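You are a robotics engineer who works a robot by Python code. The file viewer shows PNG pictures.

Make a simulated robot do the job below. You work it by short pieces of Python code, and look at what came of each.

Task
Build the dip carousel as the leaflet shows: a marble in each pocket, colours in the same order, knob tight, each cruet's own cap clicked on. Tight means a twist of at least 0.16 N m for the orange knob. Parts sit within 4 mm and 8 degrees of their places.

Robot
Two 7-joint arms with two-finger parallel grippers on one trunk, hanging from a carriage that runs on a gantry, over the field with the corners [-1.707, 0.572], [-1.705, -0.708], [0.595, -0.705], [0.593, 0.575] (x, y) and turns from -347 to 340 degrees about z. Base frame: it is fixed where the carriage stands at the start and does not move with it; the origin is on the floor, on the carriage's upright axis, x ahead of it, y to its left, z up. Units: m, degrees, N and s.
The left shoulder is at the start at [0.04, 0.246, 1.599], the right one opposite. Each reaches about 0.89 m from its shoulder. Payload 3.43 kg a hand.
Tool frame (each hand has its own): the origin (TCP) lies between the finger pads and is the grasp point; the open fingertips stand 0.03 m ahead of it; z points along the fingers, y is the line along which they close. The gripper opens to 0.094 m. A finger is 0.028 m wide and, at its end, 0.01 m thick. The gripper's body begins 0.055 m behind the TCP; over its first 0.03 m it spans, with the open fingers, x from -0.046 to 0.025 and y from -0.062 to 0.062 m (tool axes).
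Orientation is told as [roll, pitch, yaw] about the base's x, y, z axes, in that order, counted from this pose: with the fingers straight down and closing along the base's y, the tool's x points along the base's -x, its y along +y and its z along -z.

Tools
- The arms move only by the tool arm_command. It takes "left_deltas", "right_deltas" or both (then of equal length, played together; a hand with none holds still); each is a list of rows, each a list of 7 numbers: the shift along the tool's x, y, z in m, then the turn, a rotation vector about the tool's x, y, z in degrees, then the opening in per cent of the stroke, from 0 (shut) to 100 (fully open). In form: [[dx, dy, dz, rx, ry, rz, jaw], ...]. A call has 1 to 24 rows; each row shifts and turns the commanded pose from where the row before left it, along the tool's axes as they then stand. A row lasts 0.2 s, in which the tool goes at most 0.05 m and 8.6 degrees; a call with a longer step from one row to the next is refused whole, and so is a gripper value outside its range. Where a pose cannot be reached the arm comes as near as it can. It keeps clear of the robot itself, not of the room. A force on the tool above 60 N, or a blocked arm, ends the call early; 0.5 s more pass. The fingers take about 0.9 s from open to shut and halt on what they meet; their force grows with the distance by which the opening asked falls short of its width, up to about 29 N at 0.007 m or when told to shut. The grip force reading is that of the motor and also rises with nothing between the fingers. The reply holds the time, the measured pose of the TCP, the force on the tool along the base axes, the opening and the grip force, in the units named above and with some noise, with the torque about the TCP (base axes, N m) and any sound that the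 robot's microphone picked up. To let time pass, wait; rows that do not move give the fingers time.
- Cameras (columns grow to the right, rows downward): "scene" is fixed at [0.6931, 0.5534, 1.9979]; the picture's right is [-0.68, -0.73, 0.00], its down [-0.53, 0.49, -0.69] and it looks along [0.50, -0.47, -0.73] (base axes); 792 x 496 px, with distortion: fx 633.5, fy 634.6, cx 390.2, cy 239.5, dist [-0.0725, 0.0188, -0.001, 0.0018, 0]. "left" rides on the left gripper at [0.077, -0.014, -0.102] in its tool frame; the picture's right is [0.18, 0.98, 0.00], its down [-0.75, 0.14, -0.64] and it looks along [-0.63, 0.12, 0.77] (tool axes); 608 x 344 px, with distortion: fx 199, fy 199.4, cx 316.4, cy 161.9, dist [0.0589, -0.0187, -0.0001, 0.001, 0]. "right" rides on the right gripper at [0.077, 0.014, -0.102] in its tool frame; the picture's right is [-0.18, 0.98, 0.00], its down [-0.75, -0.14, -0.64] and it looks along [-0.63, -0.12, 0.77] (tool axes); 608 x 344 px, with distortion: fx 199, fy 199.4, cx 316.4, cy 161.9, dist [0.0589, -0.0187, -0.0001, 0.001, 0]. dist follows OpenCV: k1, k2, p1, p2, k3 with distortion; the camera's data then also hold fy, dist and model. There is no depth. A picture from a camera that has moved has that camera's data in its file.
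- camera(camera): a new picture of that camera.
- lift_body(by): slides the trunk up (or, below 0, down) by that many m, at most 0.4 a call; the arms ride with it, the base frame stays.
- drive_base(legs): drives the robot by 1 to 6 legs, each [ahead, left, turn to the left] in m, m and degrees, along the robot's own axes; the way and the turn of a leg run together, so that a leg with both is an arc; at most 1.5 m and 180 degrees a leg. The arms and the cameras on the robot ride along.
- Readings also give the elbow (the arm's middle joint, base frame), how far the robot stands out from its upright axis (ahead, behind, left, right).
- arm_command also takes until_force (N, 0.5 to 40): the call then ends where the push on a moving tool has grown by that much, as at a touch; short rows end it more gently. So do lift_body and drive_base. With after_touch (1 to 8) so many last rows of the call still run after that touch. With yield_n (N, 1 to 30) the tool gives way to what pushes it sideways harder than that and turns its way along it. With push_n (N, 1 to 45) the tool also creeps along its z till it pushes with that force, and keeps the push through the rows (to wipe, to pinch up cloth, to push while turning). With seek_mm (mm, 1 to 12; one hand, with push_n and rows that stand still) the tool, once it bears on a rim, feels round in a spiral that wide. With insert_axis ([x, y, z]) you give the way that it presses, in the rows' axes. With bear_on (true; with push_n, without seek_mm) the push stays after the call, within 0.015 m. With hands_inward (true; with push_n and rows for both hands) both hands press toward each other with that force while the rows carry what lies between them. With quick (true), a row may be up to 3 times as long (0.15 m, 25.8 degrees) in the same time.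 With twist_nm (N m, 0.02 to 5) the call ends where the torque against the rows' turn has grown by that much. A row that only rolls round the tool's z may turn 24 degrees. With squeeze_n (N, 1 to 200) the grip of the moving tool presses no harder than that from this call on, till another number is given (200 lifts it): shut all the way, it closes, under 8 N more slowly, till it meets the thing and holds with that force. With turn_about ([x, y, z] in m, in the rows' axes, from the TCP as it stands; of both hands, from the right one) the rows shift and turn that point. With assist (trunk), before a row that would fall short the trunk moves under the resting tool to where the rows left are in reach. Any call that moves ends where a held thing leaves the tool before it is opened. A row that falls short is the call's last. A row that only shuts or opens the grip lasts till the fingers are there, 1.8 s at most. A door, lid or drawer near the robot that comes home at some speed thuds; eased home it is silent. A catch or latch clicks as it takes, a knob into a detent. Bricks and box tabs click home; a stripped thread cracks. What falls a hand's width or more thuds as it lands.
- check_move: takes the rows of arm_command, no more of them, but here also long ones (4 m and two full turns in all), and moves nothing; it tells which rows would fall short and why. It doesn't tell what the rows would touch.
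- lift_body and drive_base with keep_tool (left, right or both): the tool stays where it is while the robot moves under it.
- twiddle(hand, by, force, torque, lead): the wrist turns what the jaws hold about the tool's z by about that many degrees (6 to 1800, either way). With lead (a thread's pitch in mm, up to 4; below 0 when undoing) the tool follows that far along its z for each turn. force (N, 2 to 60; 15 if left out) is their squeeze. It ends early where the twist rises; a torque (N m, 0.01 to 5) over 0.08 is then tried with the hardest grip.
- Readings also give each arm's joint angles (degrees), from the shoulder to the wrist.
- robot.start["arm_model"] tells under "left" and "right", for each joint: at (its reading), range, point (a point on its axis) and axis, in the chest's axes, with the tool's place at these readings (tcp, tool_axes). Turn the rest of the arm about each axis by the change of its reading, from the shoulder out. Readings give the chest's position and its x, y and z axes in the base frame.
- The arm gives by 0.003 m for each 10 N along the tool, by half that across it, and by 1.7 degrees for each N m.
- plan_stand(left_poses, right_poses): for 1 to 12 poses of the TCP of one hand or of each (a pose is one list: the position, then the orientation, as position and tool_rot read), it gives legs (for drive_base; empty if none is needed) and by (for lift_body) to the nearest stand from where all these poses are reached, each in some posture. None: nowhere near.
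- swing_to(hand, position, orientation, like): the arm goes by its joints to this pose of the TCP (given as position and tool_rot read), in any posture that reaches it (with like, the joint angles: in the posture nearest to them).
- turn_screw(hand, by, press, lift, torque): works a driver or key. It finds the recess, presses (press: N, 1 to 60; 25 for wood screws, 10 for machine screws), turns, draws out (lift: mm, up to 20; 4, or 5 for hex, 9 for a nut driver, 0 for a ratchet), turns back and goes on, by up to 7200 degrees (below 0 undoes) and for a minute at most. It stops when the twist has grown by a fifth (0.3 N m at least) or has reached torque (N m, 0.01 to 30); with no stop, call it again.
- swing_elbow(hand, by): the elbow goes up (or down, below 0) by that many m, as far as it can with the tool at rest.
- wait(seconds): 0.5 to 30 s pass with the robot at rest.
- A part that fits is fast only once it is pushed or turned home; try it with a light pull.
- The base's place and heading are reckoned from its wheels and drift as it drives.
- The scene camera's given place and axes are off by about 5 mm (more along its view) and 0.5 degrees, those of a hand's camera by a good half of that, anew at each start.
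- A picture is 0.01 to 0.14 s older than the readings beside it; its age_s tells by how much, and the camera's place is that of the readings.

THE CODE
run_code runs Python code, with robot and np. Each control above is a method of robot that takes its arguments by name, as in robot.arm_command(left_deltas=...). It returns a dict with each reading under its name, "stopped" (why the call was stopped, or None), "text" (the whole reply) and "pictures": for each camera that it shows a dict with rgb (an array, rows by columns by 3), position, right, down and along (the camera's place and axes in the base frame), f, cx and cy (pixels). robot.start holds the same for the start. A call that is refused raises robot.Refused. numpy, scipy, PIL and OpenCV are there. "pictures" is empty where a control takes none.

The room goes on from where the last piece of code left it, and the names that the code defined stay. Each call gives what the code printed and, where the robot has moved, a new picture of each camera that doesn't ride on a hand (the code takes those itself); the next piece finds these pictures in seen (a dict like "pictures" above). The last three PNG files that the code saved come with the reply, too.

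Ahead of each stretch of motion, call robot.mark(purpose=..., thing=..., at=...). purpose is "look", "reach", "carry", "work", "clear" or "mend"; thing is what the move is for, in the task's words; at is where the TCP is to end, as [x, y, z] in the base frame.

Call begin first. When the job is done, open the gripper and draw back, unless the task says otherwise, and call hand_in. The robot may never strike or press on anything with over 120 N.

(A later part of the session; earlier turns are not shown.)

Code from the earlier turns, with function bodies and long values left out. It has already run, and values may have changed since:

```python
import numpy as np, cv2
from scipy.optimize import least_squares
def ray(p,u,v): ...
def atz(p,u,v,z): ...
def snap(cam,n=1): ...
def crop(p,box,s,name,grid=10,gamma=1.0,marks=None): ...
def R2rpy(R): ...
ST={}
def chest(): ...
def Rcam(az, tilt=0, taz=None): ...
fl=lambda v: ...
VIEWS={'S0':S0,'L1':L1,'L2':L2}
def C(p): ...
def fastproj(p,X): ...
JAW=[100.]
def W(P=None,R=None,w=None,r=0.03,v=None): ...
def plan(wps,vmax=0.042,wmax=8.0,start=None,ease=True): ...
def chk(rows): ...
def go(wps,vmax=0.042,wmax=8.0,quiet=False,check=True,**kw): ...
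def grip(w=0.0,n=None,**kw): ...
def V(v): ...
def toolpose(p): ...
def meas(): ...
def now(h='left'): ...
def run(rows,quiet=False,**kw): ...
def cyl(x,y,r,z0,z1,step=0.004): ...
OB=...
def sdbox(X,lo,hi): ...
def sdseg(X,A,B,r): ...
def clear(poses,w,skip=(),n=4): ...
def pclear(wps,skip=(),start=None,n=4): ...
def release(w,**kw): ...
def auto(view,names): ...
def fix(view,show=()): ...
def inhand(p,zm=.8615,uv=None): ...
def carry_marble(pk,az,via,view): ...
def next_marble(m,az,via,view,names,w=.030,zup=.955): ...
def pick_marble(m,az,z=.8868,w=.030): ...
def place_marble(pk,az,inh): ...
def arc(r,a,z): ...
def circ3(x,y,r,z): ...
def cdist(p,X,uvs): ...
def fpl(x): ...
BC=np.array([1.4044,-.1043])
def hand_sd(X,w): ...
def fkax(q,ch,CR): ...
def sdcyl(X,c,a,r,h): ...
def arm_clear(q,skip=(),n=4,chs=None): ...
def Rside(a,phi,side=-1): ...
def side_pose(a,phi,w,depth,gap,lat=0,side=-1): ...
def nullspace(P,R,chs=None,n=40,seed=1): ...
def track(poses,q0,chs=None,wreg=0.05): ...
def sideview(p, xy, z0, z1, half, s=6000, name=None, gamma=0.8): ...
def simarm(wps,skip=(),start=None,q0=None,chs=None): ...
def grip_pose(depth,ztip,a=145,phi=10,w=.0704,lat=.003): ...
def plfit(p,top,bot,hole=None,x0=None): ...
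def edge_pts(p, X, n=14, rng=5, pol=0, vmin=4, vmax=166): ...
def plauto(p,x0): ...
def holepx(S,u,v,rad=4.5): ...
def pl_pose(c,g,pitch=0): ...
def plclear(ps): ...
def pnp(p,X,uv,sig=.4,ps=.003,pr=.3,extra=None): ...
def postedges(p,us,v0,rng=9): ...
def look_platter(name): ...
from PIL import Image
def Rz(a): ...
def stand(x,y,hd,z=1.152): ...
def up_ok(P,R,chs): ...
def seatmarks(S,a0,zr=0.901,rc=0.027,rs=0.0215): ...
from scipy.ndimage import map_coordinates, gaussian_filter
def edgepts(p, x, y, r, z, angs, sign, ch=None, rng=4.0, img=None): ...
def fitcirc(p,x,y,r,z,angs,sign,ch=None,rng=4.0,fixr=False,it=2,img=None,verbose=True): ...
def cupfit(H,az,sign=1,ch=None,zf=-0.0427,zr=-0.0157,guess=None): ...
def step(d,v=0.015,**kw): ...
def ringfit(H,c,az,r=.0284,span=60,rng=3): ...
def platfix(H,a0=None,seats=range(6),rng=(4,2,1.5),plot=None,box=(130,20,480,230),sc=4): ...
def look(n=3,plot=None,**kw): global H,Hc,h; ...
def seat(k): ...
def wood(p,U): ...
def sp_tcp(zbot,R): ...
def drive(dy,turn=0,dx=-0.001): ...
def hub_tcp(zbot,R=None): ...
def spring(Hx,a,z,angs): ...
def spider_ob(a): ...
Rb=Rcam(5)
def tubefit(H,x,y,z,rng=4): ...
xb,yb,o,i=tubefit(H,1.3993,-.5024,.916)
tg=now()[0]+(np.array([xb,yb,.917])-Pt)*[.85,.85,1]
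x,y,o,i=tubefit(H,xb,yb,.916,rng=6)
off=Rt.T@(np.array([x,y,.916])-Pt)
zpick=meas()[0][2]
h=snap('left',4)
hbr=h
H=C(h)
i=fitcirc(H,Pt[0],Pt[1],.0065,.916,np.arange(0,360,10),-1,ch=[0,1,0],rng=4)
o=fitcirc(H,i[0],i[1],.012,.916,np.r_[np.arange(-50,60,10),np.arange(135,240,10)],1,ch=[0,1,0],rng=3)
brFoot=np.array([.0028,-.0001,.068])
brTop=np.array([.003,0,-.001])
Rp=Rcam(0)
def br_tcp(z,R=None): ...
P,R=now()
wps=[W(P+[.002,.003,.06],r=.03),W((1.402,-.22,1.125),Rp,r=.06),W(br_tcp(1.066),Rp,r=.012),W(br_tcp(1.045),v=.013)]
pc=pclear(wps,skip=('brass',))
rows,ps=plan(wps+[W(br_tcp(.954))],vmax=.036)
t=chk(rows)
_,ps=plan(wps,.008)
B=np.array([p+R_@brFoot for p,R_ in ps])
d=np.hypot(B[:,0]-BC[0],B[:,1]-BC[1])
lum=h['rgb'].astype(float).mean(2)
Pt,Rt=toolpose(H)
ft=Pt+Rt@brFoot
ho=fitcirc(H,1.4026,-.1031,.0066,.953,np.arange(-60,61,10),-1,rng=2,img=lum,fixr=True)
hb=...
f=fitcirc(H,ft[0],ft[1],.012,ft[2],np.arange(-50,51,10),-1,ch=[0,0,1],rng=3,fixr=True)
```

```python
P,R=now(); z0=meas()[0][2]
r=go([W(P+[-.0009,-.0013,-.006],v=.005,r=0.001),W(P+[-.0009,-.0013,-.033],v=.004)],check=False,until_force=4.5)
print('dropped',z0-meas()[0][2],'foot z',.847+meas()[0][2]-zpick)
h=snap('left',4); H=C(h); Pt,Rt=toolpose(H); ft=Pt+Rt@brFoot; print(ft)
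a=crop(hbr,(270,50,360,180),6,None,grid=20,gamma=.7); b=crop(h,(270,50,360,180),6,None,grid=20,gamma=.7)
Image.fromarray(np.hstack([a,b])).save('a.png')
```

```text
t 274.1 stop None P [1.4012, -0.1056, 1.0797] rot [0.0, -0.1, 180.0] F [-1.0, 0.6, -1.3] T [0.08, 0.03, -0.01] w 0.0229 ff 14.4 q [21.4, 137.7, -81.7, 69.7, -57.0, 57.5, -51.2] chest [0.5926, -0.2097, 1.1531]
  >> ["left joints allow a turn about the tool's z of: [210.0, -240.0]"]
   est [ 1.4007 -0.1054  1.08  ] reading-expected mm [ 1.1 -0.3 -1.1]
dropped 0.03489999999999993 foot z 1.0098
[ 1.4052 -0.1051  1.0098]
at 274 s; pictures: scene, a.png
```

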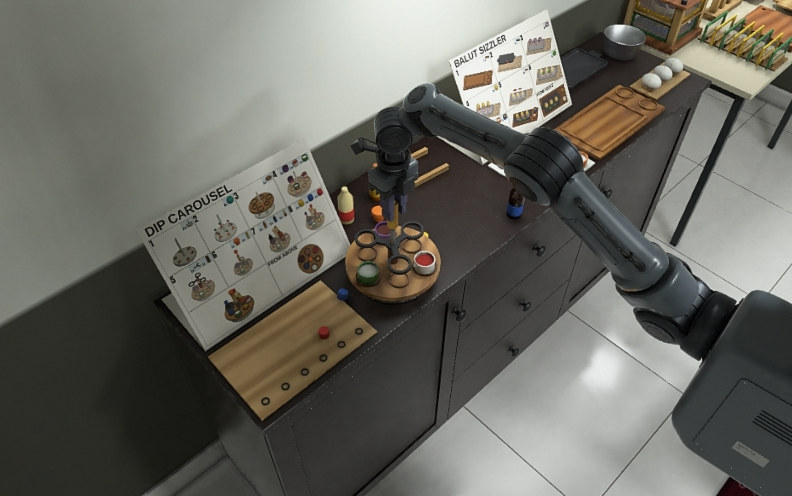

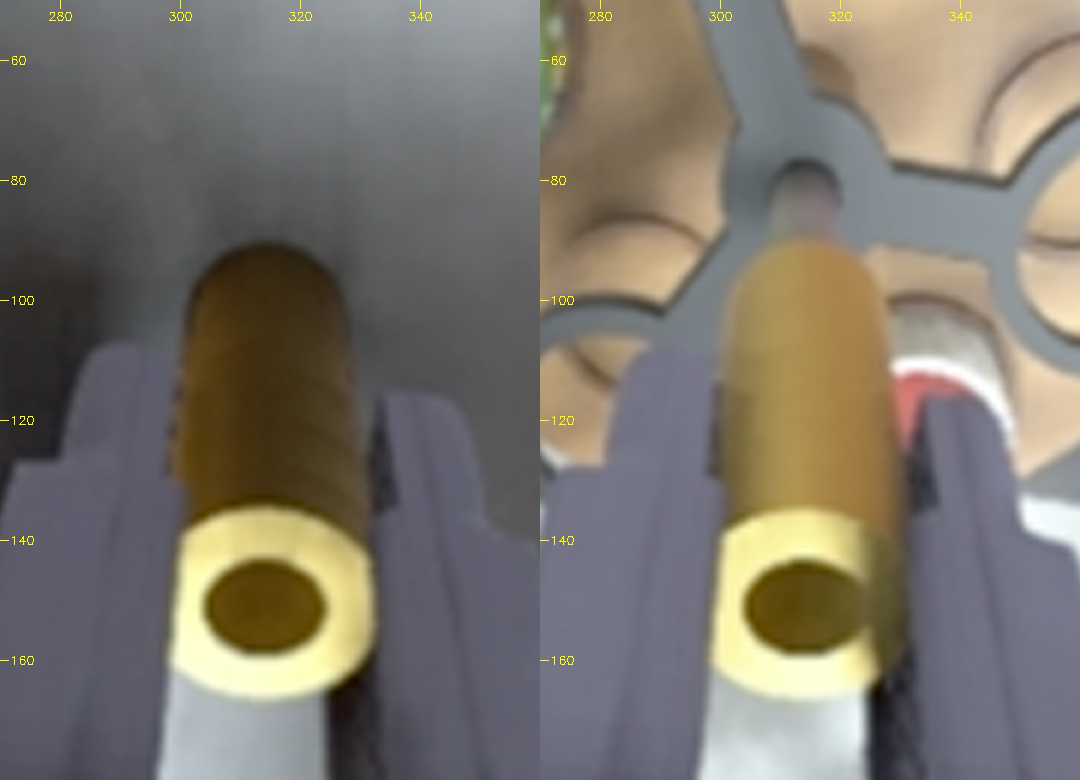

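```python
P,R=now()
r=go([W(P+[0,0,-.050],v=.013)],yield_n=2)
left=.847+meas()[0][2]-zpick-.953; print('left',left)
if not r['stopped'] and left<.015:
    r=step([0,0,-left-.004],v=.003,until_force=4.5)
print('foot z',.847+meas()[0][2]-zpick)
Pt,Rt=look(n=4); print('foot',Pt+Rt@brFoot,'top',Pt+Rt@brTop)
crop(h,(200,40,440,220),5,'a.png',grid=20)
```

```text
t 275.5 stop None P [1.4008, -0.1044, 1.0294] rot [0.0, 0.0, 180.0] F [-0.9, -0.1, -1.5] T [-0.04, 0.03, 0.0] w 0.0229 ff 13.9 q [27.3, 135.1, -83.9, 72.9, -54.9, 50.5, -48.3] chest [0.5925, -0.2097, 1.1531]
  >> ["left joints allow a turn about the tool's z of: [210.0, -230.0]"]
   est [ 1.4011 -0.1044  1.029 ] reading-expected mm [ 0.4  1.  -1. ]
left 0.006500000000000061
t 276.9 stop stopped in row 5 (left hand): the force on the tool changed by as much as was asked; the commanded pose now lies on the row's line, as far along as the tool got P [1.401, -0.1054, 1.0251] rot [0.1, 0.0, 179.9] F [-0.1, -0.5, -2.3] T [-0.02, 0.01, 0.0] w 0.0228 ff 14.7 q [27.9, 134.9, -84.2, 73.4, -54.7, 49.8, -48.0] chest [0.5928, -0.2097, 1.1531]
  >> ["left joints allow a turn about the tool's z of: [210.0, -230.0]", "stopped in row 5 (left hand): the force on the tool changed by as much as was asked; the commanded pose now lies on the row's line, as far along as the tool got"]
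   est [ 1.4013 -0.1054  1.0247] reading-expected mm [ 0.2 -1.   6.2]
foot z 0.9551999999999998
platfix d [ 0.7  2.6 -1.3] [-0.11  0.05  0.05] a0 -29.83 n 86 med mm 0.16
tool [ 1.4017 -0.1051  1.0248] [   0.1   -0.  -179.8] minus reading [ 0.7  0.3 -0.3]
foot [ 1.4045 -0.1051  0.9568] top [ 1.4047 -0.1051  1.0258]
at 277 s; pictures: scene, a.png
```

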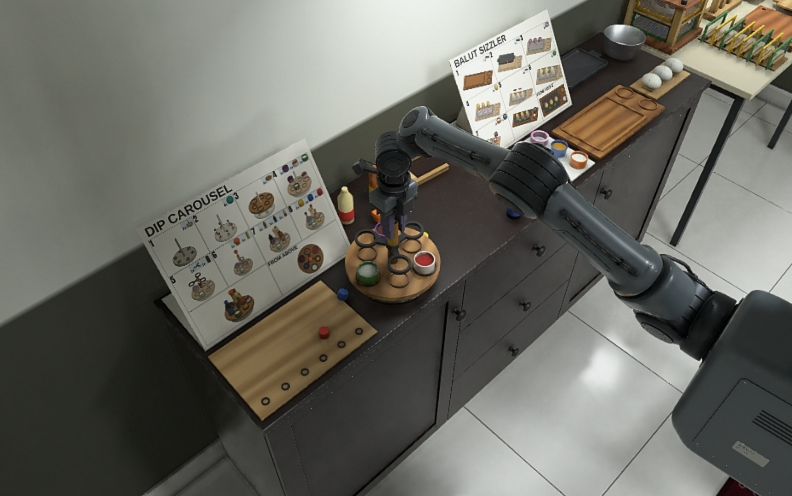

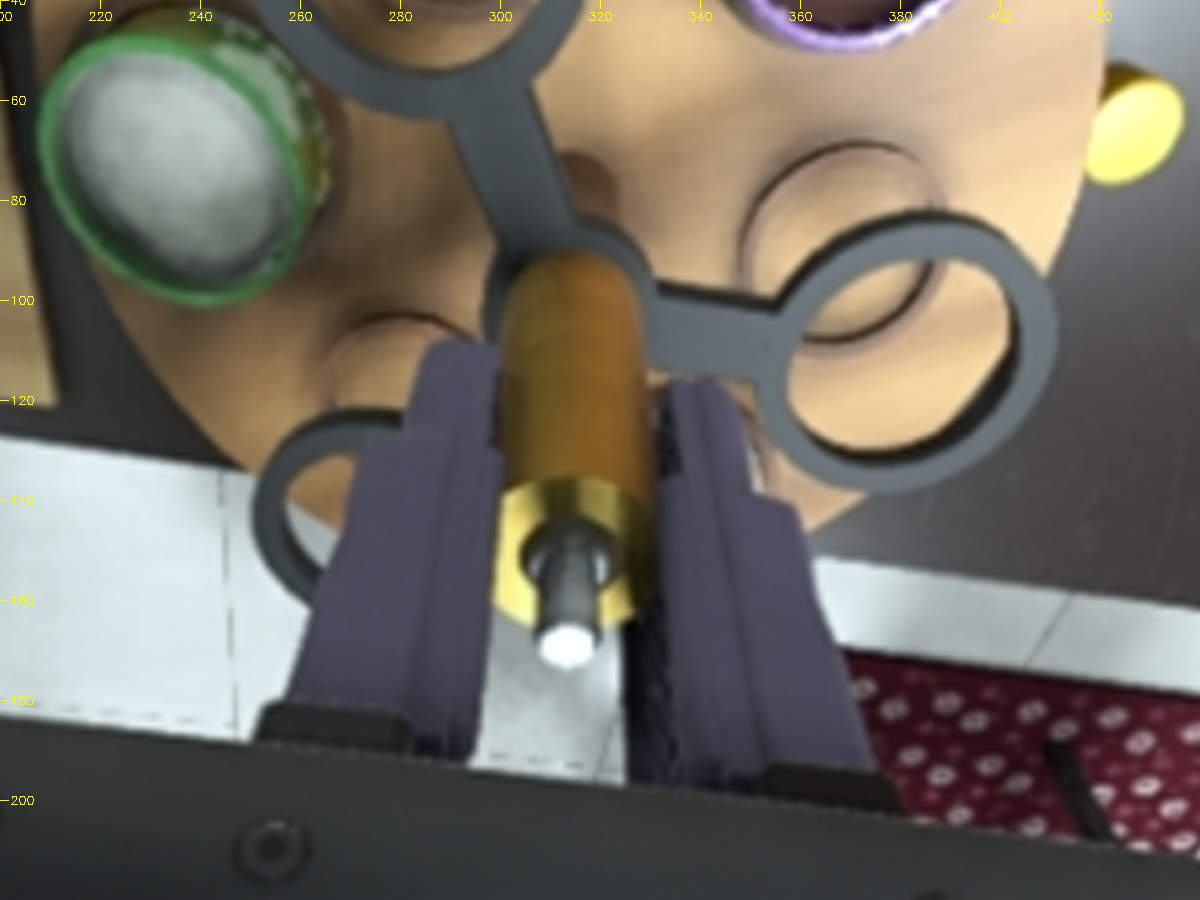

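```python
OB['brass']=cyl(BC[0],BC[1],.012,.954,1.024)
Pt,Rt=toolpose(H); postRaw=Pt+Rt@brTop; postRead=meas()[0]+meas()[1]@brTop; print('post raw',postRaw,'reading frame',postRead)
zs=np.arange(1.03,1.05,.001); U=fastproj(H,np.c_[np.full(len(zs),postRaw[0]),np.full(len(zs),postRaw[1]),zs]); print('stud top above sleeve top',np.interp(169.2,U[:,1],zs)-postRaw[2])
H35,_=platfix(C(VIEWS['L35']),a0=-29.8,rng=(4,2,1.5),seats=(1,5))
def gonfit(Hx,x,y,z,angs,rng=3):
    for it in range(2):
        E=edgepts(Hx,x,y,.0177,z,angs,1,ch=[1,0,-1],rng=rng); X=np.array([atz(Hx,u,v,z) for u,v,_ in E])
        def f(a):
            th=np.degrees(np.arctan2(X[:,1]-a[1],X[:,0]-a[0])); d=np.radians((th-a[3]+15)%30-15); return np.hypot(X[:,0]-a[0],X[:,1]-a[1])*np.cos(d)-a[2]
        s=min((least_squares(f,[x,y,.0175,p],x_scale=[1e-3,1e-3,1e-3,5],loss='soft_l1',f_scale=.0002) for p in(0,8,15,22)),key=lambda s:s.cost); x,y=s.x[:2]
    print('gon',s.x.round(4),'rms',round(1000*np.sqrt(np.mean(s.fun**2)),2)); return s.x,E[:,:2]
g,E=gonfit(H35,1.564,-.2035,.875,np.arange(-110,130,2))
for tilt in(10,13,16,20):
    Rk=Rcam(0,tilt,180); Pk=np.array([1.564,-.2035,.869])-.02*Rk[:,2]
    print(tilt,[None if q is None else q.round(0) for q in(up_ok(Pk,Rk,chest()),up_ok(Pk+[0,0,.06],Rk,chest()),up_ok(np.array([*BC[:2],1.066])-.02*Rk[:,2],Rk,chest()))],clear([(Pk,Rk)],.052,skip=('knob',),n=3))
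```

```text
post raw [ 1.4055 -0.1044  1.0233] reading frame [ 1.404  -0.1054  1.0261]
stud top above sleeve top 0.01603660562023479
platfix d [ 0.8  0.7 -0.9] [-0.03  0.17  0.01] a0 -29.9 n 70 med mm 0.09
gon [ 1.564  -0.2035  0.0176 26.1092] rms 0.11
10 [array([-25.,  98., -53.,  27., -22.,  59., -22.]), array([-19., 103., -57.,  25., -32.,  63., -30.]), array([ 38., 142., -74.,  77., -67.,  36., -53.])] [(0.0172, 'purple', 'body', 0), (0.0245, 'cr_red', 'finger', 0), (0.0341, 'platter', 'body', 0)]
13 [array([ -9.,  99., -59.,  31., -34.,  50., -33.]), array([ -8., 104., -58.,  29., -42.,  54., -39.]), array([ 44., 143., -72.,  80., -70.,  30., -53.])] [(0.013, 'purple', 'body', 0), (0.025, 'cr_red', 'finger', 0), (0.0307, 'platter', 'body', 0)]
16 [array([ 10., 100., -67.,  35., -42.,  40., -41.]), array([  6., 106., -63.,  35., -47.,  44., -44.]), array([ 48., 144., -71.,  83., -71.,  24., -52.])] [(0.0089, 'purple', 'body', 0), (0.0247, 'cr_red', 'tip', 0), (0.0274, 'platter', 'body', 0)]
20 [array([ 19., 106., -78.,  47., -33.,  33., -33.]), array([ 18., 110., -72.,  47., -42.,  35., -38.]), array([ 58., 144., -68.,  86., -76.,  14., -53.])] [(0.0039, 'purple', 'body', 0), (0.0227, 'platter', 'body', 0), (0.0243, 'cr_red', 'tip', 0)]
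at 277 s; pictures: none, as the robot has not moved
```

```python
Rk=Rcam(26.1,11.5,206.1); gk=np.array([1.564,-.2035,.869]); Pk=gk-.019*Rk[:,2]
P,R=now()
wps=[W(P+[.04,0,.016],w=.044,r=.02),W((1.53,-.175,1.0),Rcam(20,11,200),.054,r=.04),W(Pk+[0,0,.07],Rk,.056,r=.02),W(Pk+[0,0,.035],v=.02)]
JAW0=JAW[0]; JAW[0]=.042/.00094
pc=pclear(wps+[W(Pk)],n=6,skip=('knob',)); print(pc); tr=simarm(wps+[W(Pk)])
rows,ps=plan(wps+[W(Pk)]); t=chk(rows); print(len(rows),t); JAW[0]=JAW0
assert 'every row' in t and pc[0][0]>.006
robot.mark(purpose='clear',thing='brass sleeve',at=fl(P+[.04,0,.016]))
r=release(.042,quiet=True)
robot.mark(purpose='reach',thing='orange knob',at=fl(Pk))
r=go(wps,vmax=.038)
h=snap('left',4); VIEWS['L39']=h; H=C(h); Pt,Rt=toolpose(H); print(Pt)
crop(h,(130,0,500,240),4,'a.png',grid=20,marks=fastproj(H,np.vstack([circ3(1.564,-.2035,.018,.875)[::30],circ3(1.617,-.142,.019,.847)[::30],circ3(1.631,-.256,.019,.847)[::30]])))
```

```text
[(0.0082, 'brass', 'tip', 0), (0.0143, 'post', 'tip', 0), (0.0208, 'cr_yel', 'finger', 19), (0.0258, 'purple', 'body', 23), (0.0279, 'platter', 'finger', 23), (0.0344, 'spider', 'tip', 8)]
arm (0.1063, 'spider', 'j5', 12) max err 0.1 end q [-37. 100. -46.  28. -21.  58.   8.]
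9 every row is in reach
t 280.2 stop None P [1.5596, -0.2044, 0.9222] rot [0.0, 11.3, -153.7] F [0.1, -0.9, 0.4] T [0.01, 0.01, 0.01] w 0.0557 ff 0.2 q [-30.5, 102.2, -50.2, 27.3, -28.6, 60.1, 1.3] chest [0.5941, -0.2103, 1.1522]
  >> ["left joints allow a turn about the tool's z of: [230.0, -180.0]"]
   est [ 1.5604 -0.2049  0.9224] reading-expected mm [-0.7  0.8 -0.8]
[ 1.5605 -0.2039  0.9202]
at 280 s; pictures: scene, a.png
```

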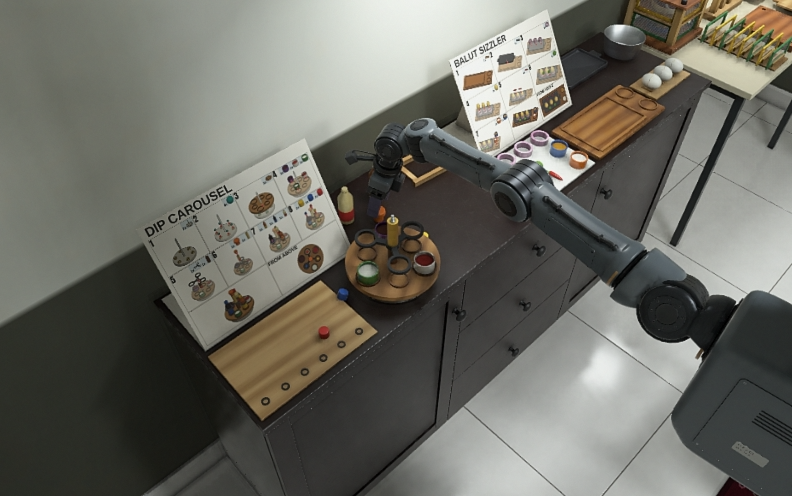

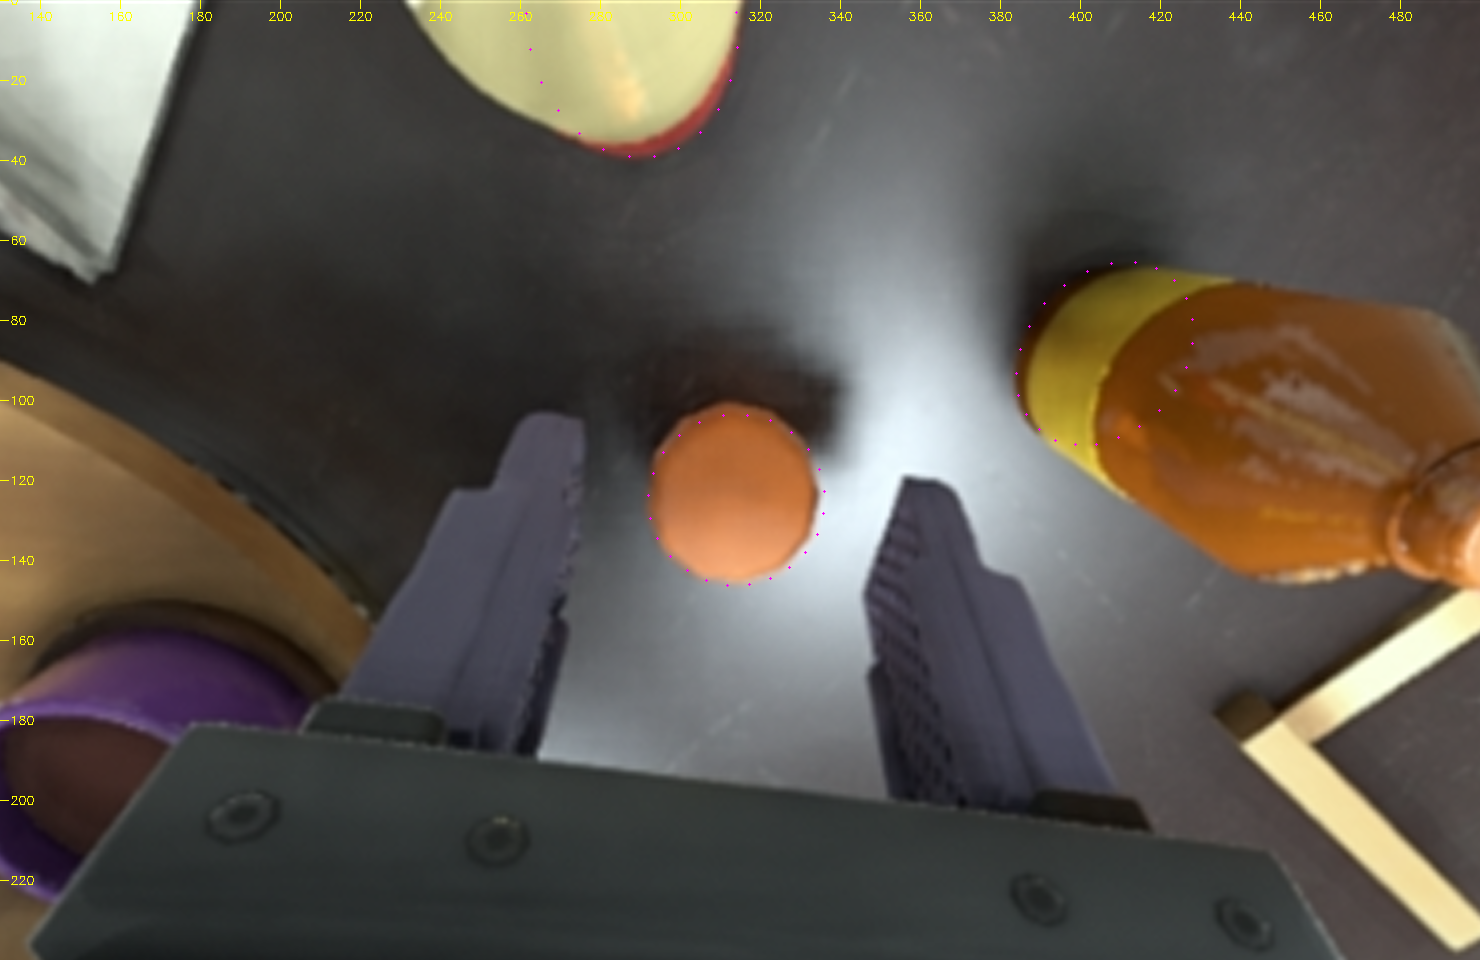

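```python
g,E=gonfit(H,1.5645,-.2030,.875,np.arange(0,360,2))
Rk=Rcam(g[3],11.5,g[3]+180); gk=np.array([g[0],g[1],.869]); Pk=gk-.019*Rk[:,2]
tg=now()[0]+(Pk-Pt)*[.8,.8,1]
r=go([W(tg,Rk,v=.018)])
h=snap('left',3); H=C(h); Pt,Rt=toolpose(H); print(Pt)
g2,E=gonfit(H,g[0],g[1],.875,np.arange(0,360,2),rng=5); off=Rt.T@(np.r_[g2[:2],.875]-Pt); print('top in tool',(off*1000).round(1))
assert np.abs(off[:2]).max()<.005
r=grip(0,20,quiet=True); print(ST['left_gripper_width'],ST['left_finger_force'],meas()[0],R2rpy(meas()[1])); zpick=meas()[0][2]
h=snap('left',4); hkn=h; H=C(h); Pt,Rt=toolpose(H); print(Pt)
g3,E=gonfit(H,g[0],g[1],.875,np.r_[np.arange(-40,92,2),np.arange(145,268,2)],rng=4)
knTop=Rt.T@(np.r_[g3[:2],.875]-Pt); knAx=Rt.T@np.array([0,0,1.]); print('top in tool',knTop*1000,knAx)
crop(h,(260,80,370,180),8,'a.png',grid=20,marks=E)
```

```text
gon [ 1.5643 -0.2023  0.0176 24.3949] rms 0.59
t 281.2 stop None P [1.5616, -0.2045, 0.8915] rot [-0.3, 11.5, -155.6] F [-0.3, 0.6, -0.1] T [0.03, 0.0, -0.01] w 0.0557 ff 0.0 q [-36.4, 100.2, -46.7, 27.9, -22.1, 57.9, 5.2] chest [0.5941, -0.2102, 1.1522]
  >> ["left joints allow a turn about the tool's z of: [230.0, -180.0]"]
   est [ 1.561  -0.2048  0.8902] reading-expected mm [1.2 0.5 1.3]
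[ 1.5614 -0.2028  0.8887]
gon [ 1.5648 -0.2018  0.0177 -4.6167] rms 0.68
top in tool [ 0.7  0.6 14.1]
0.0343 17.3 [ 1.5616 -0.2047  0.8915] [  -0.3   11.5 -155.6]
[ 1.5614 -0.203   0.8887]
gon [ 1.5643 -0.2008  0.0181 25.2376] rms 0.67
top in tool [ 0.8647 -0.7199 14.1971] [ 0.1974 -0.0046 -0.9803]
at 283 s; pictures: scene, a.png
```

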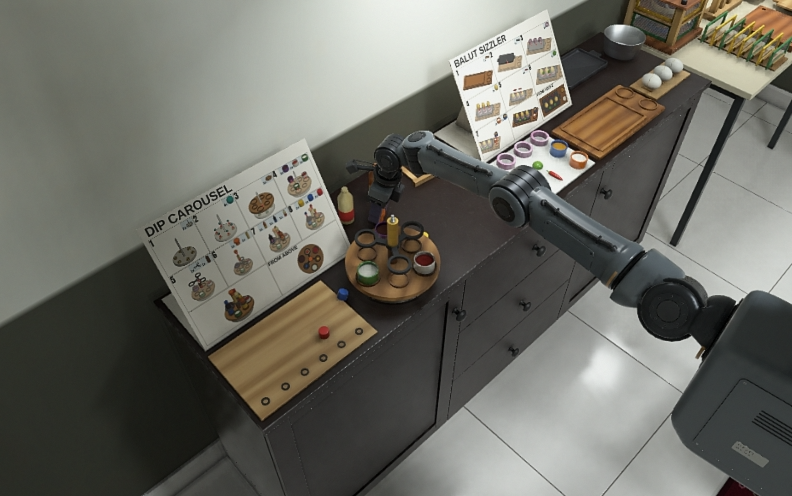

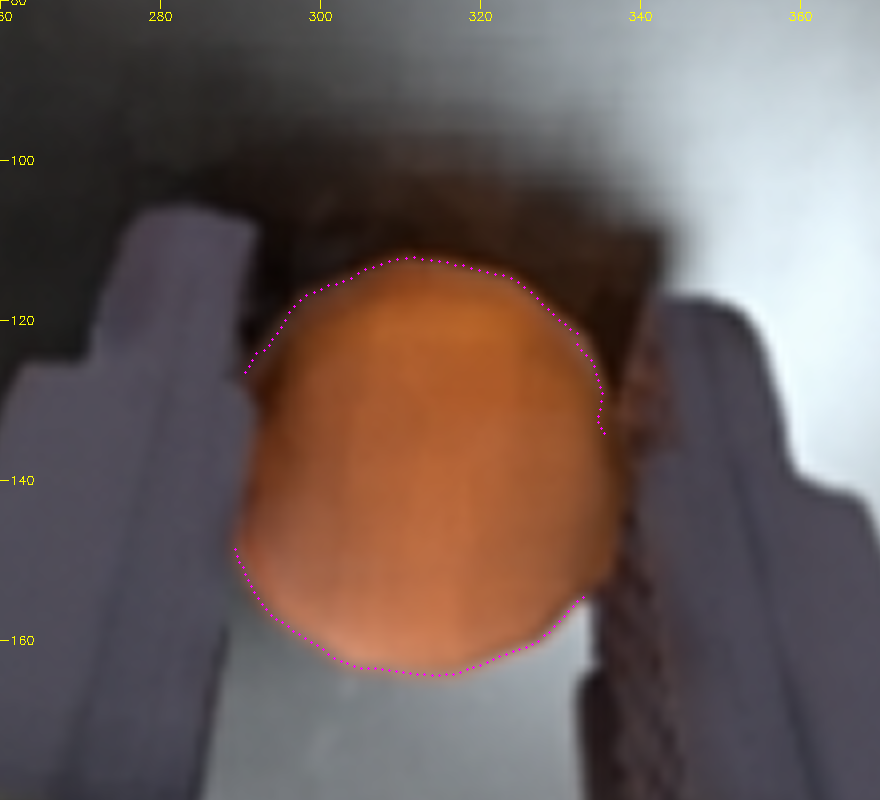

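```python
def knobfit(Hx,c,azc,hh=.012,rng=3,near=True):
    x,y,z=c
    for it in range(2):
        E1=edgepts(Hx,x,y,.0177,z,np.arange(azc+125,azc+240,2),1,ch=[1,0,-1],rng=rng); X=[atz(Hx,u,v,z) for u,v,_ in E1]; E=E1
        if near:
            E2=edgepts(Hx,x,y,.0177,z-hh,np.arange(azc-55,azc+55,2),1,ch=[1,0,-1],rng=rng); X+=[atz(Hx,u,v,z-hh) for u,v,_ in E2]; E=np.vstack([E1,E2])
        X=np.array(X)
        def f(a):
            th=np.degrees(np.arctan2(X[:,1]-a[1],X[:,0]-a[0])); d=np.radians((th-a[3]+15)%30-15); return np.r_[np.hypot(X[:,0]-a[0],X[:,1]-a[1])*np.cos(d)-a[2],(a[2]-.0175)*3]
        s=min((least_squares(f,[x,y,.0175,p],x_scale=[1e-3,1e-3,1e-3,5],loss='soft_l1',f_scale=.0002) for p in(0,8,15,22)),key=lambda s:s.cost); x,y=s.x[:2]
    print('knob',s.x.round(4),'rms',round(1000*np.sqrt(np.mean(s.fun**2)),2)); return s.x,E[:,:2]
for near in(False,True):
    g3,E=knobfit(H,(1.564,-.202,.875),25,near=near); knTop=Rt.T@(np.r_[g3[:2],.875]-Pt); print((knTop*1000).round(1))
knFoot=knTop-.028*knAx
Rp=Rz(-2)@Rt
def kn_tcp(z,R=None): R=Rp if R is None else R; return np.array([BC[0],BC[1]-.0005,z])-R@knFoot
P,R=now()
wps=[W(P+[-.004,-.001,.065],r=.04),W((1.475,-.15,1.10),Rp,r=.05),W(kn_tcp(1.064),Rp,r=.012),W(kn_tcp(1.045),v=.013)]
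pc=pclear(wps,skip=('knob',)); print(pc); tr=simarm(wps+[W(kn_tcp(1.023))],skip=('knob',))
rows,ps=plan(wps+[W(kn_tcp(1.023))],vmax=.036); t=chk(rows); print(len(rows),t)
_,ps=plan(wps,.008); B=np.array([p+R_@knFoot for p,R_ in ps]); d=np.hypot(B[:,0]-BC[0],B[:,1]-BC[1]); print([(float(round(a,3)),float(round(b,3))) for a,b in zip(d[::4],B[::4,2])])
assert 'every row' in t and pc[0][0]>.012
robot.mark(purpose='carry',thing='orange knob',at=fl(kn_tcp(1.03)))
r=go(wps,vmax=.036)
h=snap('left',6); H=C(h); Pt,Rt=toolpose(H); print('foot raw',Pt+Rt@knFoot,'foot reading',meas()[0]+meas()[1]@knFoot)
crop(h,(200,20,440,200),6,'a.png',grid=20,marks=fastproj(H,np.vstack([circ3(*arc(.0623,30.3+120*k,0)[:2],.0265,.953)[::30] for k in range(3)])))
```

```text
knob [ 1.5634 -0.2015  0.0171 26.3688] rms 0.18
[-0.3 -0.5 14. ]
knob [ 1.5632 -0.2017  0.0169 24.415 ] rms 0.21
[-0.5 -0.3 13.9]
[(0.0141, 'post', 'tip', 28), (0.0286, 'brass', 'tip', 28), (0.0286, 'cr_yel', 'body', 0), (0.0289, 'purple', 'body', 0)]
arm (0.1155, 'brass', 'j6', 0) max err 0.0 end q [ 28. 144. -80.  84. -52.  38. -19.]
12 every row is in reach
[(0.187, 0.853), (0.186, 0.885), (0.178, 0.916), (0.164, 0.944), (0.146, 0.97), (0.128, 0.996), (0.109, 1.022), (0.087, 1.045), (0.059, 1.059), (0.027, 1.062), (0.001, 1.05)]
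t 285.7 stop None P [1.3999, -0.1054, 1.0865] rot [-0.4, 11.5, -157.2] F [-0.4, -0.8, -0.5] T [-0.01, 0.0, -0.05] w 0.0343 ff 16.8 q [30.3, 143.4, -76.4, 80.9, -60.0, 37.7, -24.2] chest [0.5941, -0.2103, 1.1522]
  >> ["left joints allow a turn about the tool's z of: [160.0, -200.0]"]
   est [ 1.4018 -0.1058  1.0866] reading-expected mm [-2.3  0.6 -0.6]
foot raw [ 1.4033 -0.1027  1.0427] foot reading [ 1.4019 -0.104   1.0448]
at 286 s; pictures: scene, a.png
```

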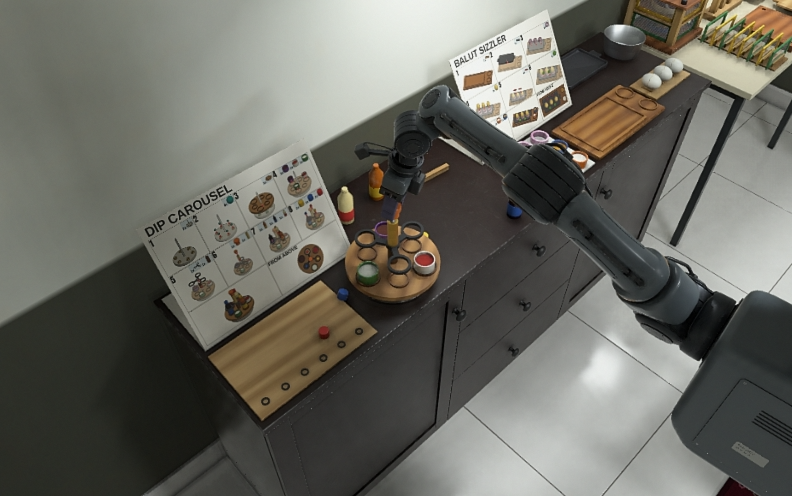

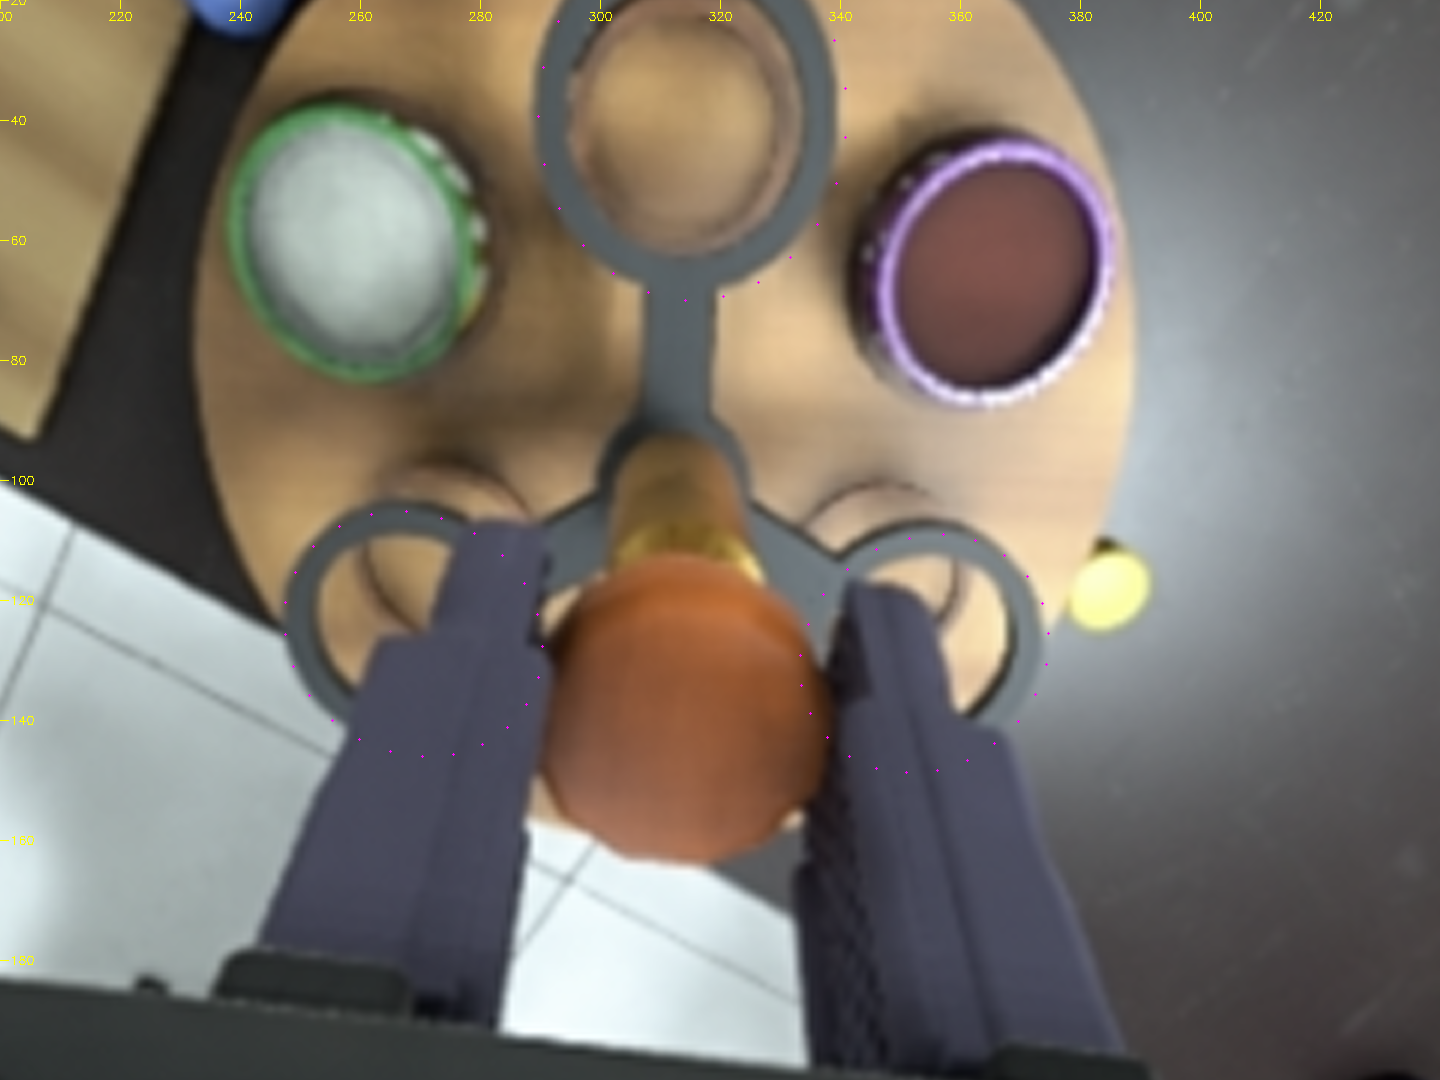

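```python
SP=dict(a=30.3,r=.0623,ro=.0265,ri=.0203,zt=.953,th=.006)
def pix(p,U):
    a=p['rgb'].astype(float); U=np.atleast_2d(U); return np.stack([map_coordinates(a[...,k],[U[:,1],U[:,0]],order=1,mode='nearest') for k in range(3)],1)
def grey(p,U):
    c=pix(p,U); return (c.mean(1)<150)&(c[:,2]>=c[:,0]*.97)&(c[:,1]>=c[:,0]*.985)&(c[:,2]<c[:,0]*1.35)&(c[:,1]>c[:,2]*.88)
def spiderfit(H,x0=None,rng=(4,2,1.5),plot=None,box=(200,20,440,200),sc=5,fixz=False):
    x=np.array(x0 if x0 is not None else [BC[0],BC[1],SP['zt'],SP['a']],float); cam=H['position']; lum=H['rgb'].astype(float)[...,0]; z0=x[2]
    def curves(x):
        cs=[(x[0],x[1],.016,-1)]
        for k in range(3):
            t=np.radians(x[3]+120*k); cx,cy=x[0]+SP['r']*np.cos(t),x[1]+SP['r']*np.sin(t); cs+=[(cx,cy,SP['ro'],-1),(cx,cy,SP['ri'],1)]
        return cs
    for rn in rng:
        obs=[]
        for j,(cx,cy,rr,sg) in enumerate(curves(x)):
            angs=np.arange(0,360,6.); t=np.radians(angs); n=np.c_[np.cos(t),np.sin(t),0*t]; X=np.array([cx,cy,x[2]])+rr*n
            v=cam-X; v/=np.linalg.norm(v,axis=1)[:,None]; facing=(v*n).sum(1)*(-sg)   # >0: the side wall is seen
            ok=((X-cam)@H['along']>.03)&grey(H,fastproj(H,X+sg*n*.0031))
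            Xo=X-sg*n*(.002+rn*.0007)-np.outer(facing>0,[0,0,SP['th']]); ok&=pix(H,fastproj(H,Xo))[:,0]>pix(H,fastproj(H,X+sg*n*.0031))[:,0]+25
            for an,fa in zip(angs[ok],facing[ok]):
                dz=SP['th'] if fa>0 else 0
                E=edgepts(H,cx,cy,rr,x[2]-dz,[an],sg,rng=rn,img=lum)
                if len(E) and E[0,2]>10: obs.append((j,E[0,0],E[0,1],dz))
        O=np.array(obs); J=O[:,0].astype(int); d=np.array([ray(H,u,v) for u,v in O[:,1:3]])
        def f(x):
            X=cam+d*((x[2]-O[:,3]-cam[2])/d[:,2])[:,None]; cs=np.array(curves(x))[J]
            return np.r_[(np.hypot(X[:,0]-cs[:,0],X[:,1]-cs[:,1])-cs[:,2])/.0003,(x[2]-z0)/(1e-5 if fixz else .002)]
        s=least_squares(f,x,loss='soft_l1',x_scale=[1e-3]*3+[1]); x=s.x
    print('spider',x.round(4),'n',len(J),'med mm',round(np.median(np.abs(s.fun[:-1]))*.3,2))
    if plot: crop(H,box,sc,plot,marks=O[:,1:3],grid=20)
    return x
sp=spiderfit(H,plot='a.png')
c=Pt+Rt@knTop
g4,E=knobfit(H,c,23,near=True); g5,E5=knobfit(H,c,23,near=False)
st=fitcirc(H,sp[0],sp[1],.012,sp[2]+.070,np.arange(-35,85,8),1,ch=[0,1,-.5],rng=3,fixr=True)
sb=fitcirc(H,sp[0],sp[1],.012,sp[2],np.arange(-45,95,8),1,ch=[1,0,-1],rng=3,fixr=True)
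print('knob top',c,'foot',Pt+Rt@knFoot)
crop(h,(280,80,350,170),11,'b.png',grid=10,marks=np.vstack([E,st[3],sb[3]]))
```

```text
spider [ 1.4047 -0.103   0.9509 30.4802] n 196 med mm 0.18
knob [ 1.4034 -0.1027  0.0171 -3.898 ] rms 0.8
knob [ 1.4041 -0.1027  0.0176 27.8593] rms 0.41
circle 1.4047 -0.1037 r 0.012 n 15 rms mm 0.55
circle 1.4043 -0.1038 r 0.012 n 18 rms mm 0.1
knob top [ 1.4033 -0.1028  1.0707] foot [ 1.4033 -0.1027  1.0427]
at 286 s; pictures: a.png, b.png
```

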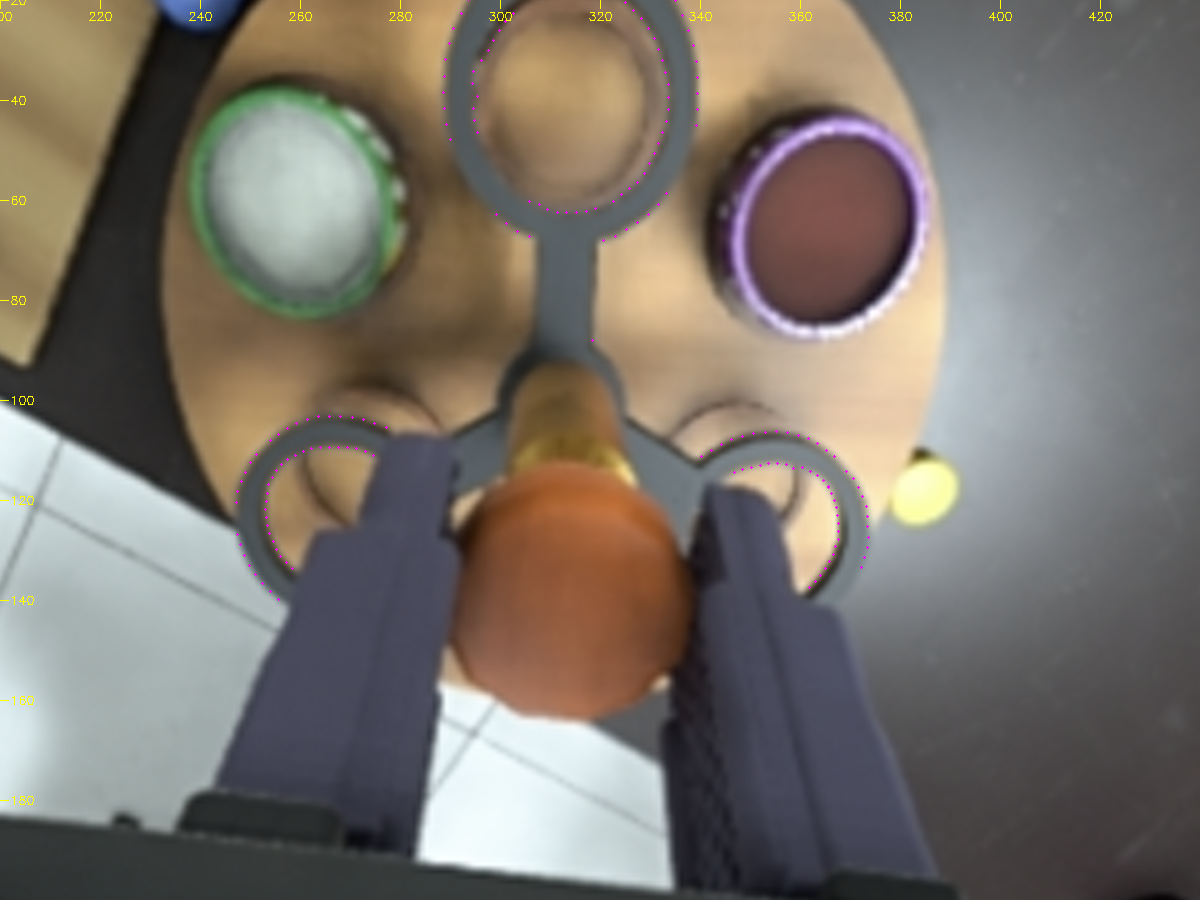

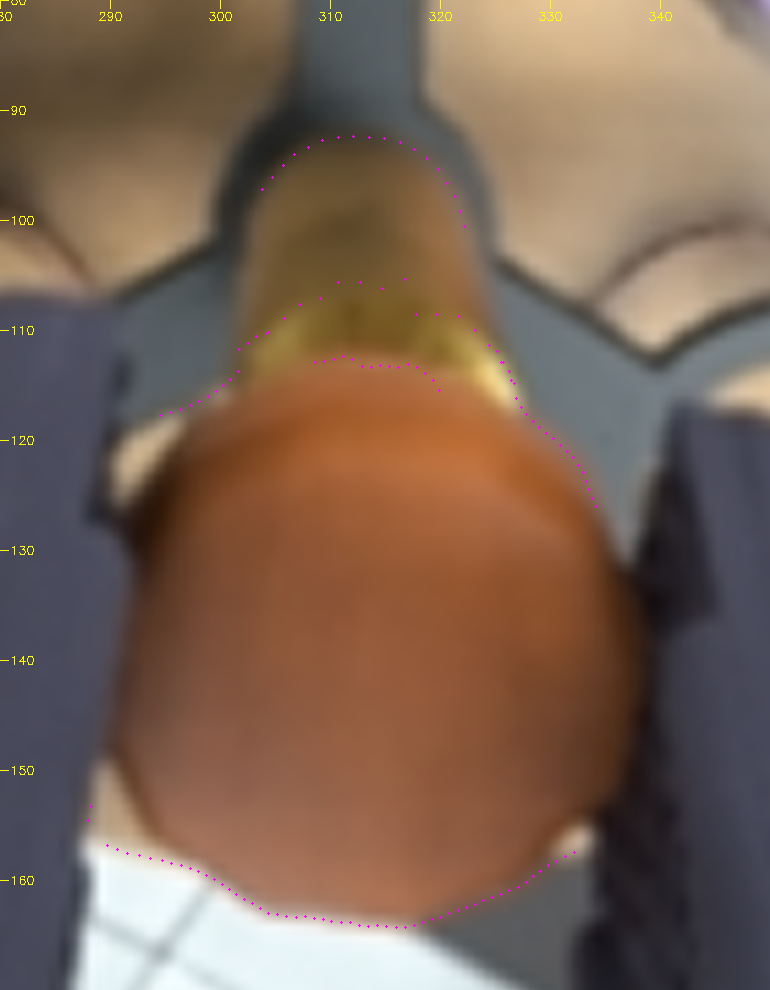

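```python
P,R=now(); z0=meas()[0][2]
r=go([W(P+[.0008,-.0006,-.004],v=.003,r=0.001),W(P+[.0008,-.0006,-.023],v=.003)],check=False,until_force=4.5)
print('dropped',z0-meas()[0][2],'foot z',.847+meas()[0][2]-zpick)
def knoblook(n=4):
    global h,H
    h=snap('left',n); H=C(h); Pt,Rt=toolpose(H); sp=spiderfit(H); ft=Pt+Rt@knFoot
    print('foot-post mm',((ft-[sp[0],sp[1]-.0004,sp[2]+.070])*1000).round(1),'(z: above sleeve top)'); return sp
sp=knoblook()
a=crop(hkn,(270,70,360,180),6,None,grid=20); b=crop(h,(270,70,360,180),6,None,grid=20)
sA=snap('scene',6); c=crop(sA,(370,190,415,245),12,None,grid=10,gamma=.8)
Image.fromarray(np.hstack([a,b,c])).save('a.png')
```

```text
t 287.4 stop stopped in row 6 (left hand): the force on the tool changed by as much as was asked; the commanded pose now lies on the row's line, as far along as the tool got P [1.4017, -0.1053, 1.0752] rot [-0.5, 11.1, -157.1] F [-2.9, -0.7, -1.1] T [0.0, 0.03, 0.01] w 0.0343 ff 17.1 q [30.8, 142.4, -77.0, 80.6, -59.5, 37.3, -23.9] chest [0.5936, -0.2103, 1.1521]
  >> ["left joints allow a turn about the tool's z of: [170.0, -200.0]", "stopped in row 6 (left hand): the force on the tool changed by as much as was asked; the commanded pose now lies on the row's line, as far along as the tool got"]
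   est [ 1.402  -0.1053  1.0748] reading-expected mm [-0.6  1.1 11.2]
dropped 0.011300000000000088 foot z 1.0307
spider [ 1.4041 -0.104   0.9514 30.6447] n 190 med mm 0.19
foot-post mm [ 0.1  0.7 11. ] (z: above sleeve top)
at 287 s; pictures: scene, a.png
```

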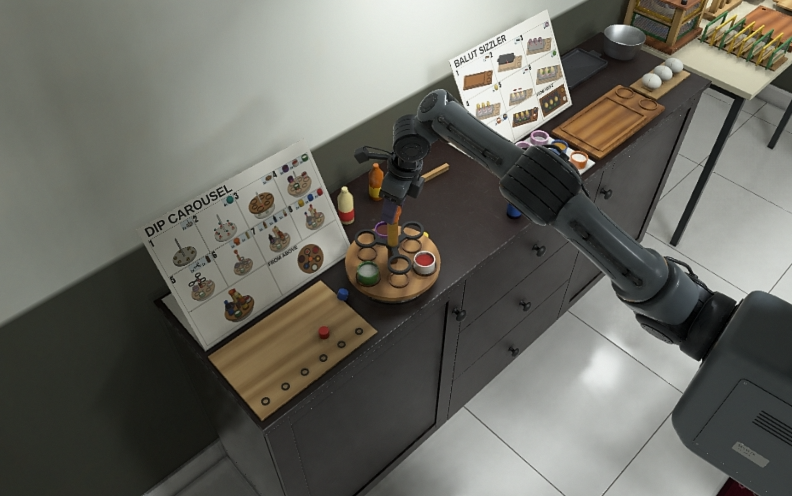

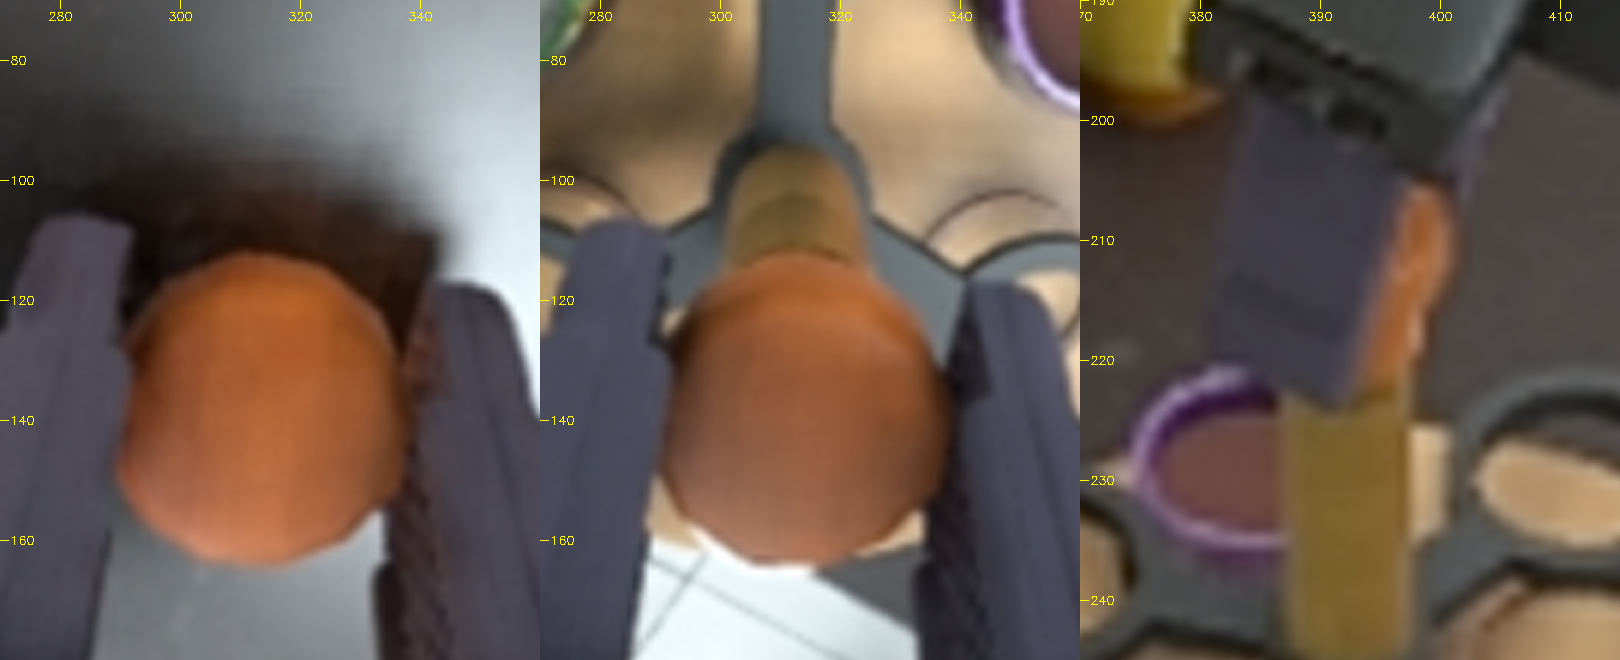

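```python
P,R=now(); M=meas(); top=P+R@knTop; az0=R2rpy(M[1])[2]+180; print(top,az0)
Rv=Rcam(az0+120); Pv=np.array([top[0]+.0003,top[1]-.0005,top[2]+.011])
wps=[W(Pv,Rcam(az0+15),r=0),W(Pv,Rv)]
JAW0=JAW[0]; JAW[0]=.05/.00094
rows,ps=plan(wps[:1],vmax=.01,wmax=6); 
rows2=[[0,0,0,0,0,-21,JAW[0]]]*5
t=chk(rows+rows2+[[0,0,0,0,0,60,JAW[0]]]*4); print(len(rows),t); JAW[0]=JAW0
assert 'every row' in t
robot.mark(purpose='work',thing='orange knob',at=fl(Pv))
r=release(.05)
h=snap('left',3); H=C(h); crop(h,(260,70,370,180),5,'b.png',grid=20)
r=run(rows+rows2)
h=snap('left',5); H=C(h); Pt,Rt=toolpose(H); print(Pt); sp=spiderfit(H)
crop(h,(240,60,390,190),7,'a.png',grid=20,marks=fastproj(H,circ3(Pt[0],Pt[1],.0178,Pt[2]-.011)[::20]))
```

```text
[ 1.4038 -0.104   1.061 ] 22.900000000000006
5 every row is in reach
t 288.2 stop None P [1.403, -0.1062, 1.0764] rot [0.0, 11.2, -157.6] F [0.0, 0.9, 0.1] T [0.01, 0.02, -0.01] w 0.0503 ff 0.0 q [31.2, 142.5, -77.2, 80.7, -59.1, 37.1, -24.2] chest [0.5941, -0.2103, 1.1522]
  >> ["left joints allow a turn about the tool's z of: [170.0, -200.0]"]
   est [ 1.4024 -0.1056  1.0752] reading-expected mm [ 1.3 -0.9  1.2]
t 290.8 stop None P [1.404, -0.1041, 1.0711] rot [0.5, -0.2, -37.1] F [0.3, 0.6, 0.4] T [-0.03, 0.03, 0.01] w 0.0503 ff 0.1 q [28.6, 134.0, -76.6, 64.5, -72.0, 49.8, 81.6] chest [0.593, -0.2092, 1.1499]
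  >> ["left joints allow a turn about the tool's z of: [350.0, -90.0]"]
   est [ 1.4045 -0.1046  1.0719] reading-expected mm [-0.2  0.7 -1.7]
[ 1.4046 -0.1052  1.0697]
spider [ 1.4048 -0.1062  0.9504 30.8217] n 218 med mm 0.18
at 291 s; pictures: scene, b.png, a.png
```

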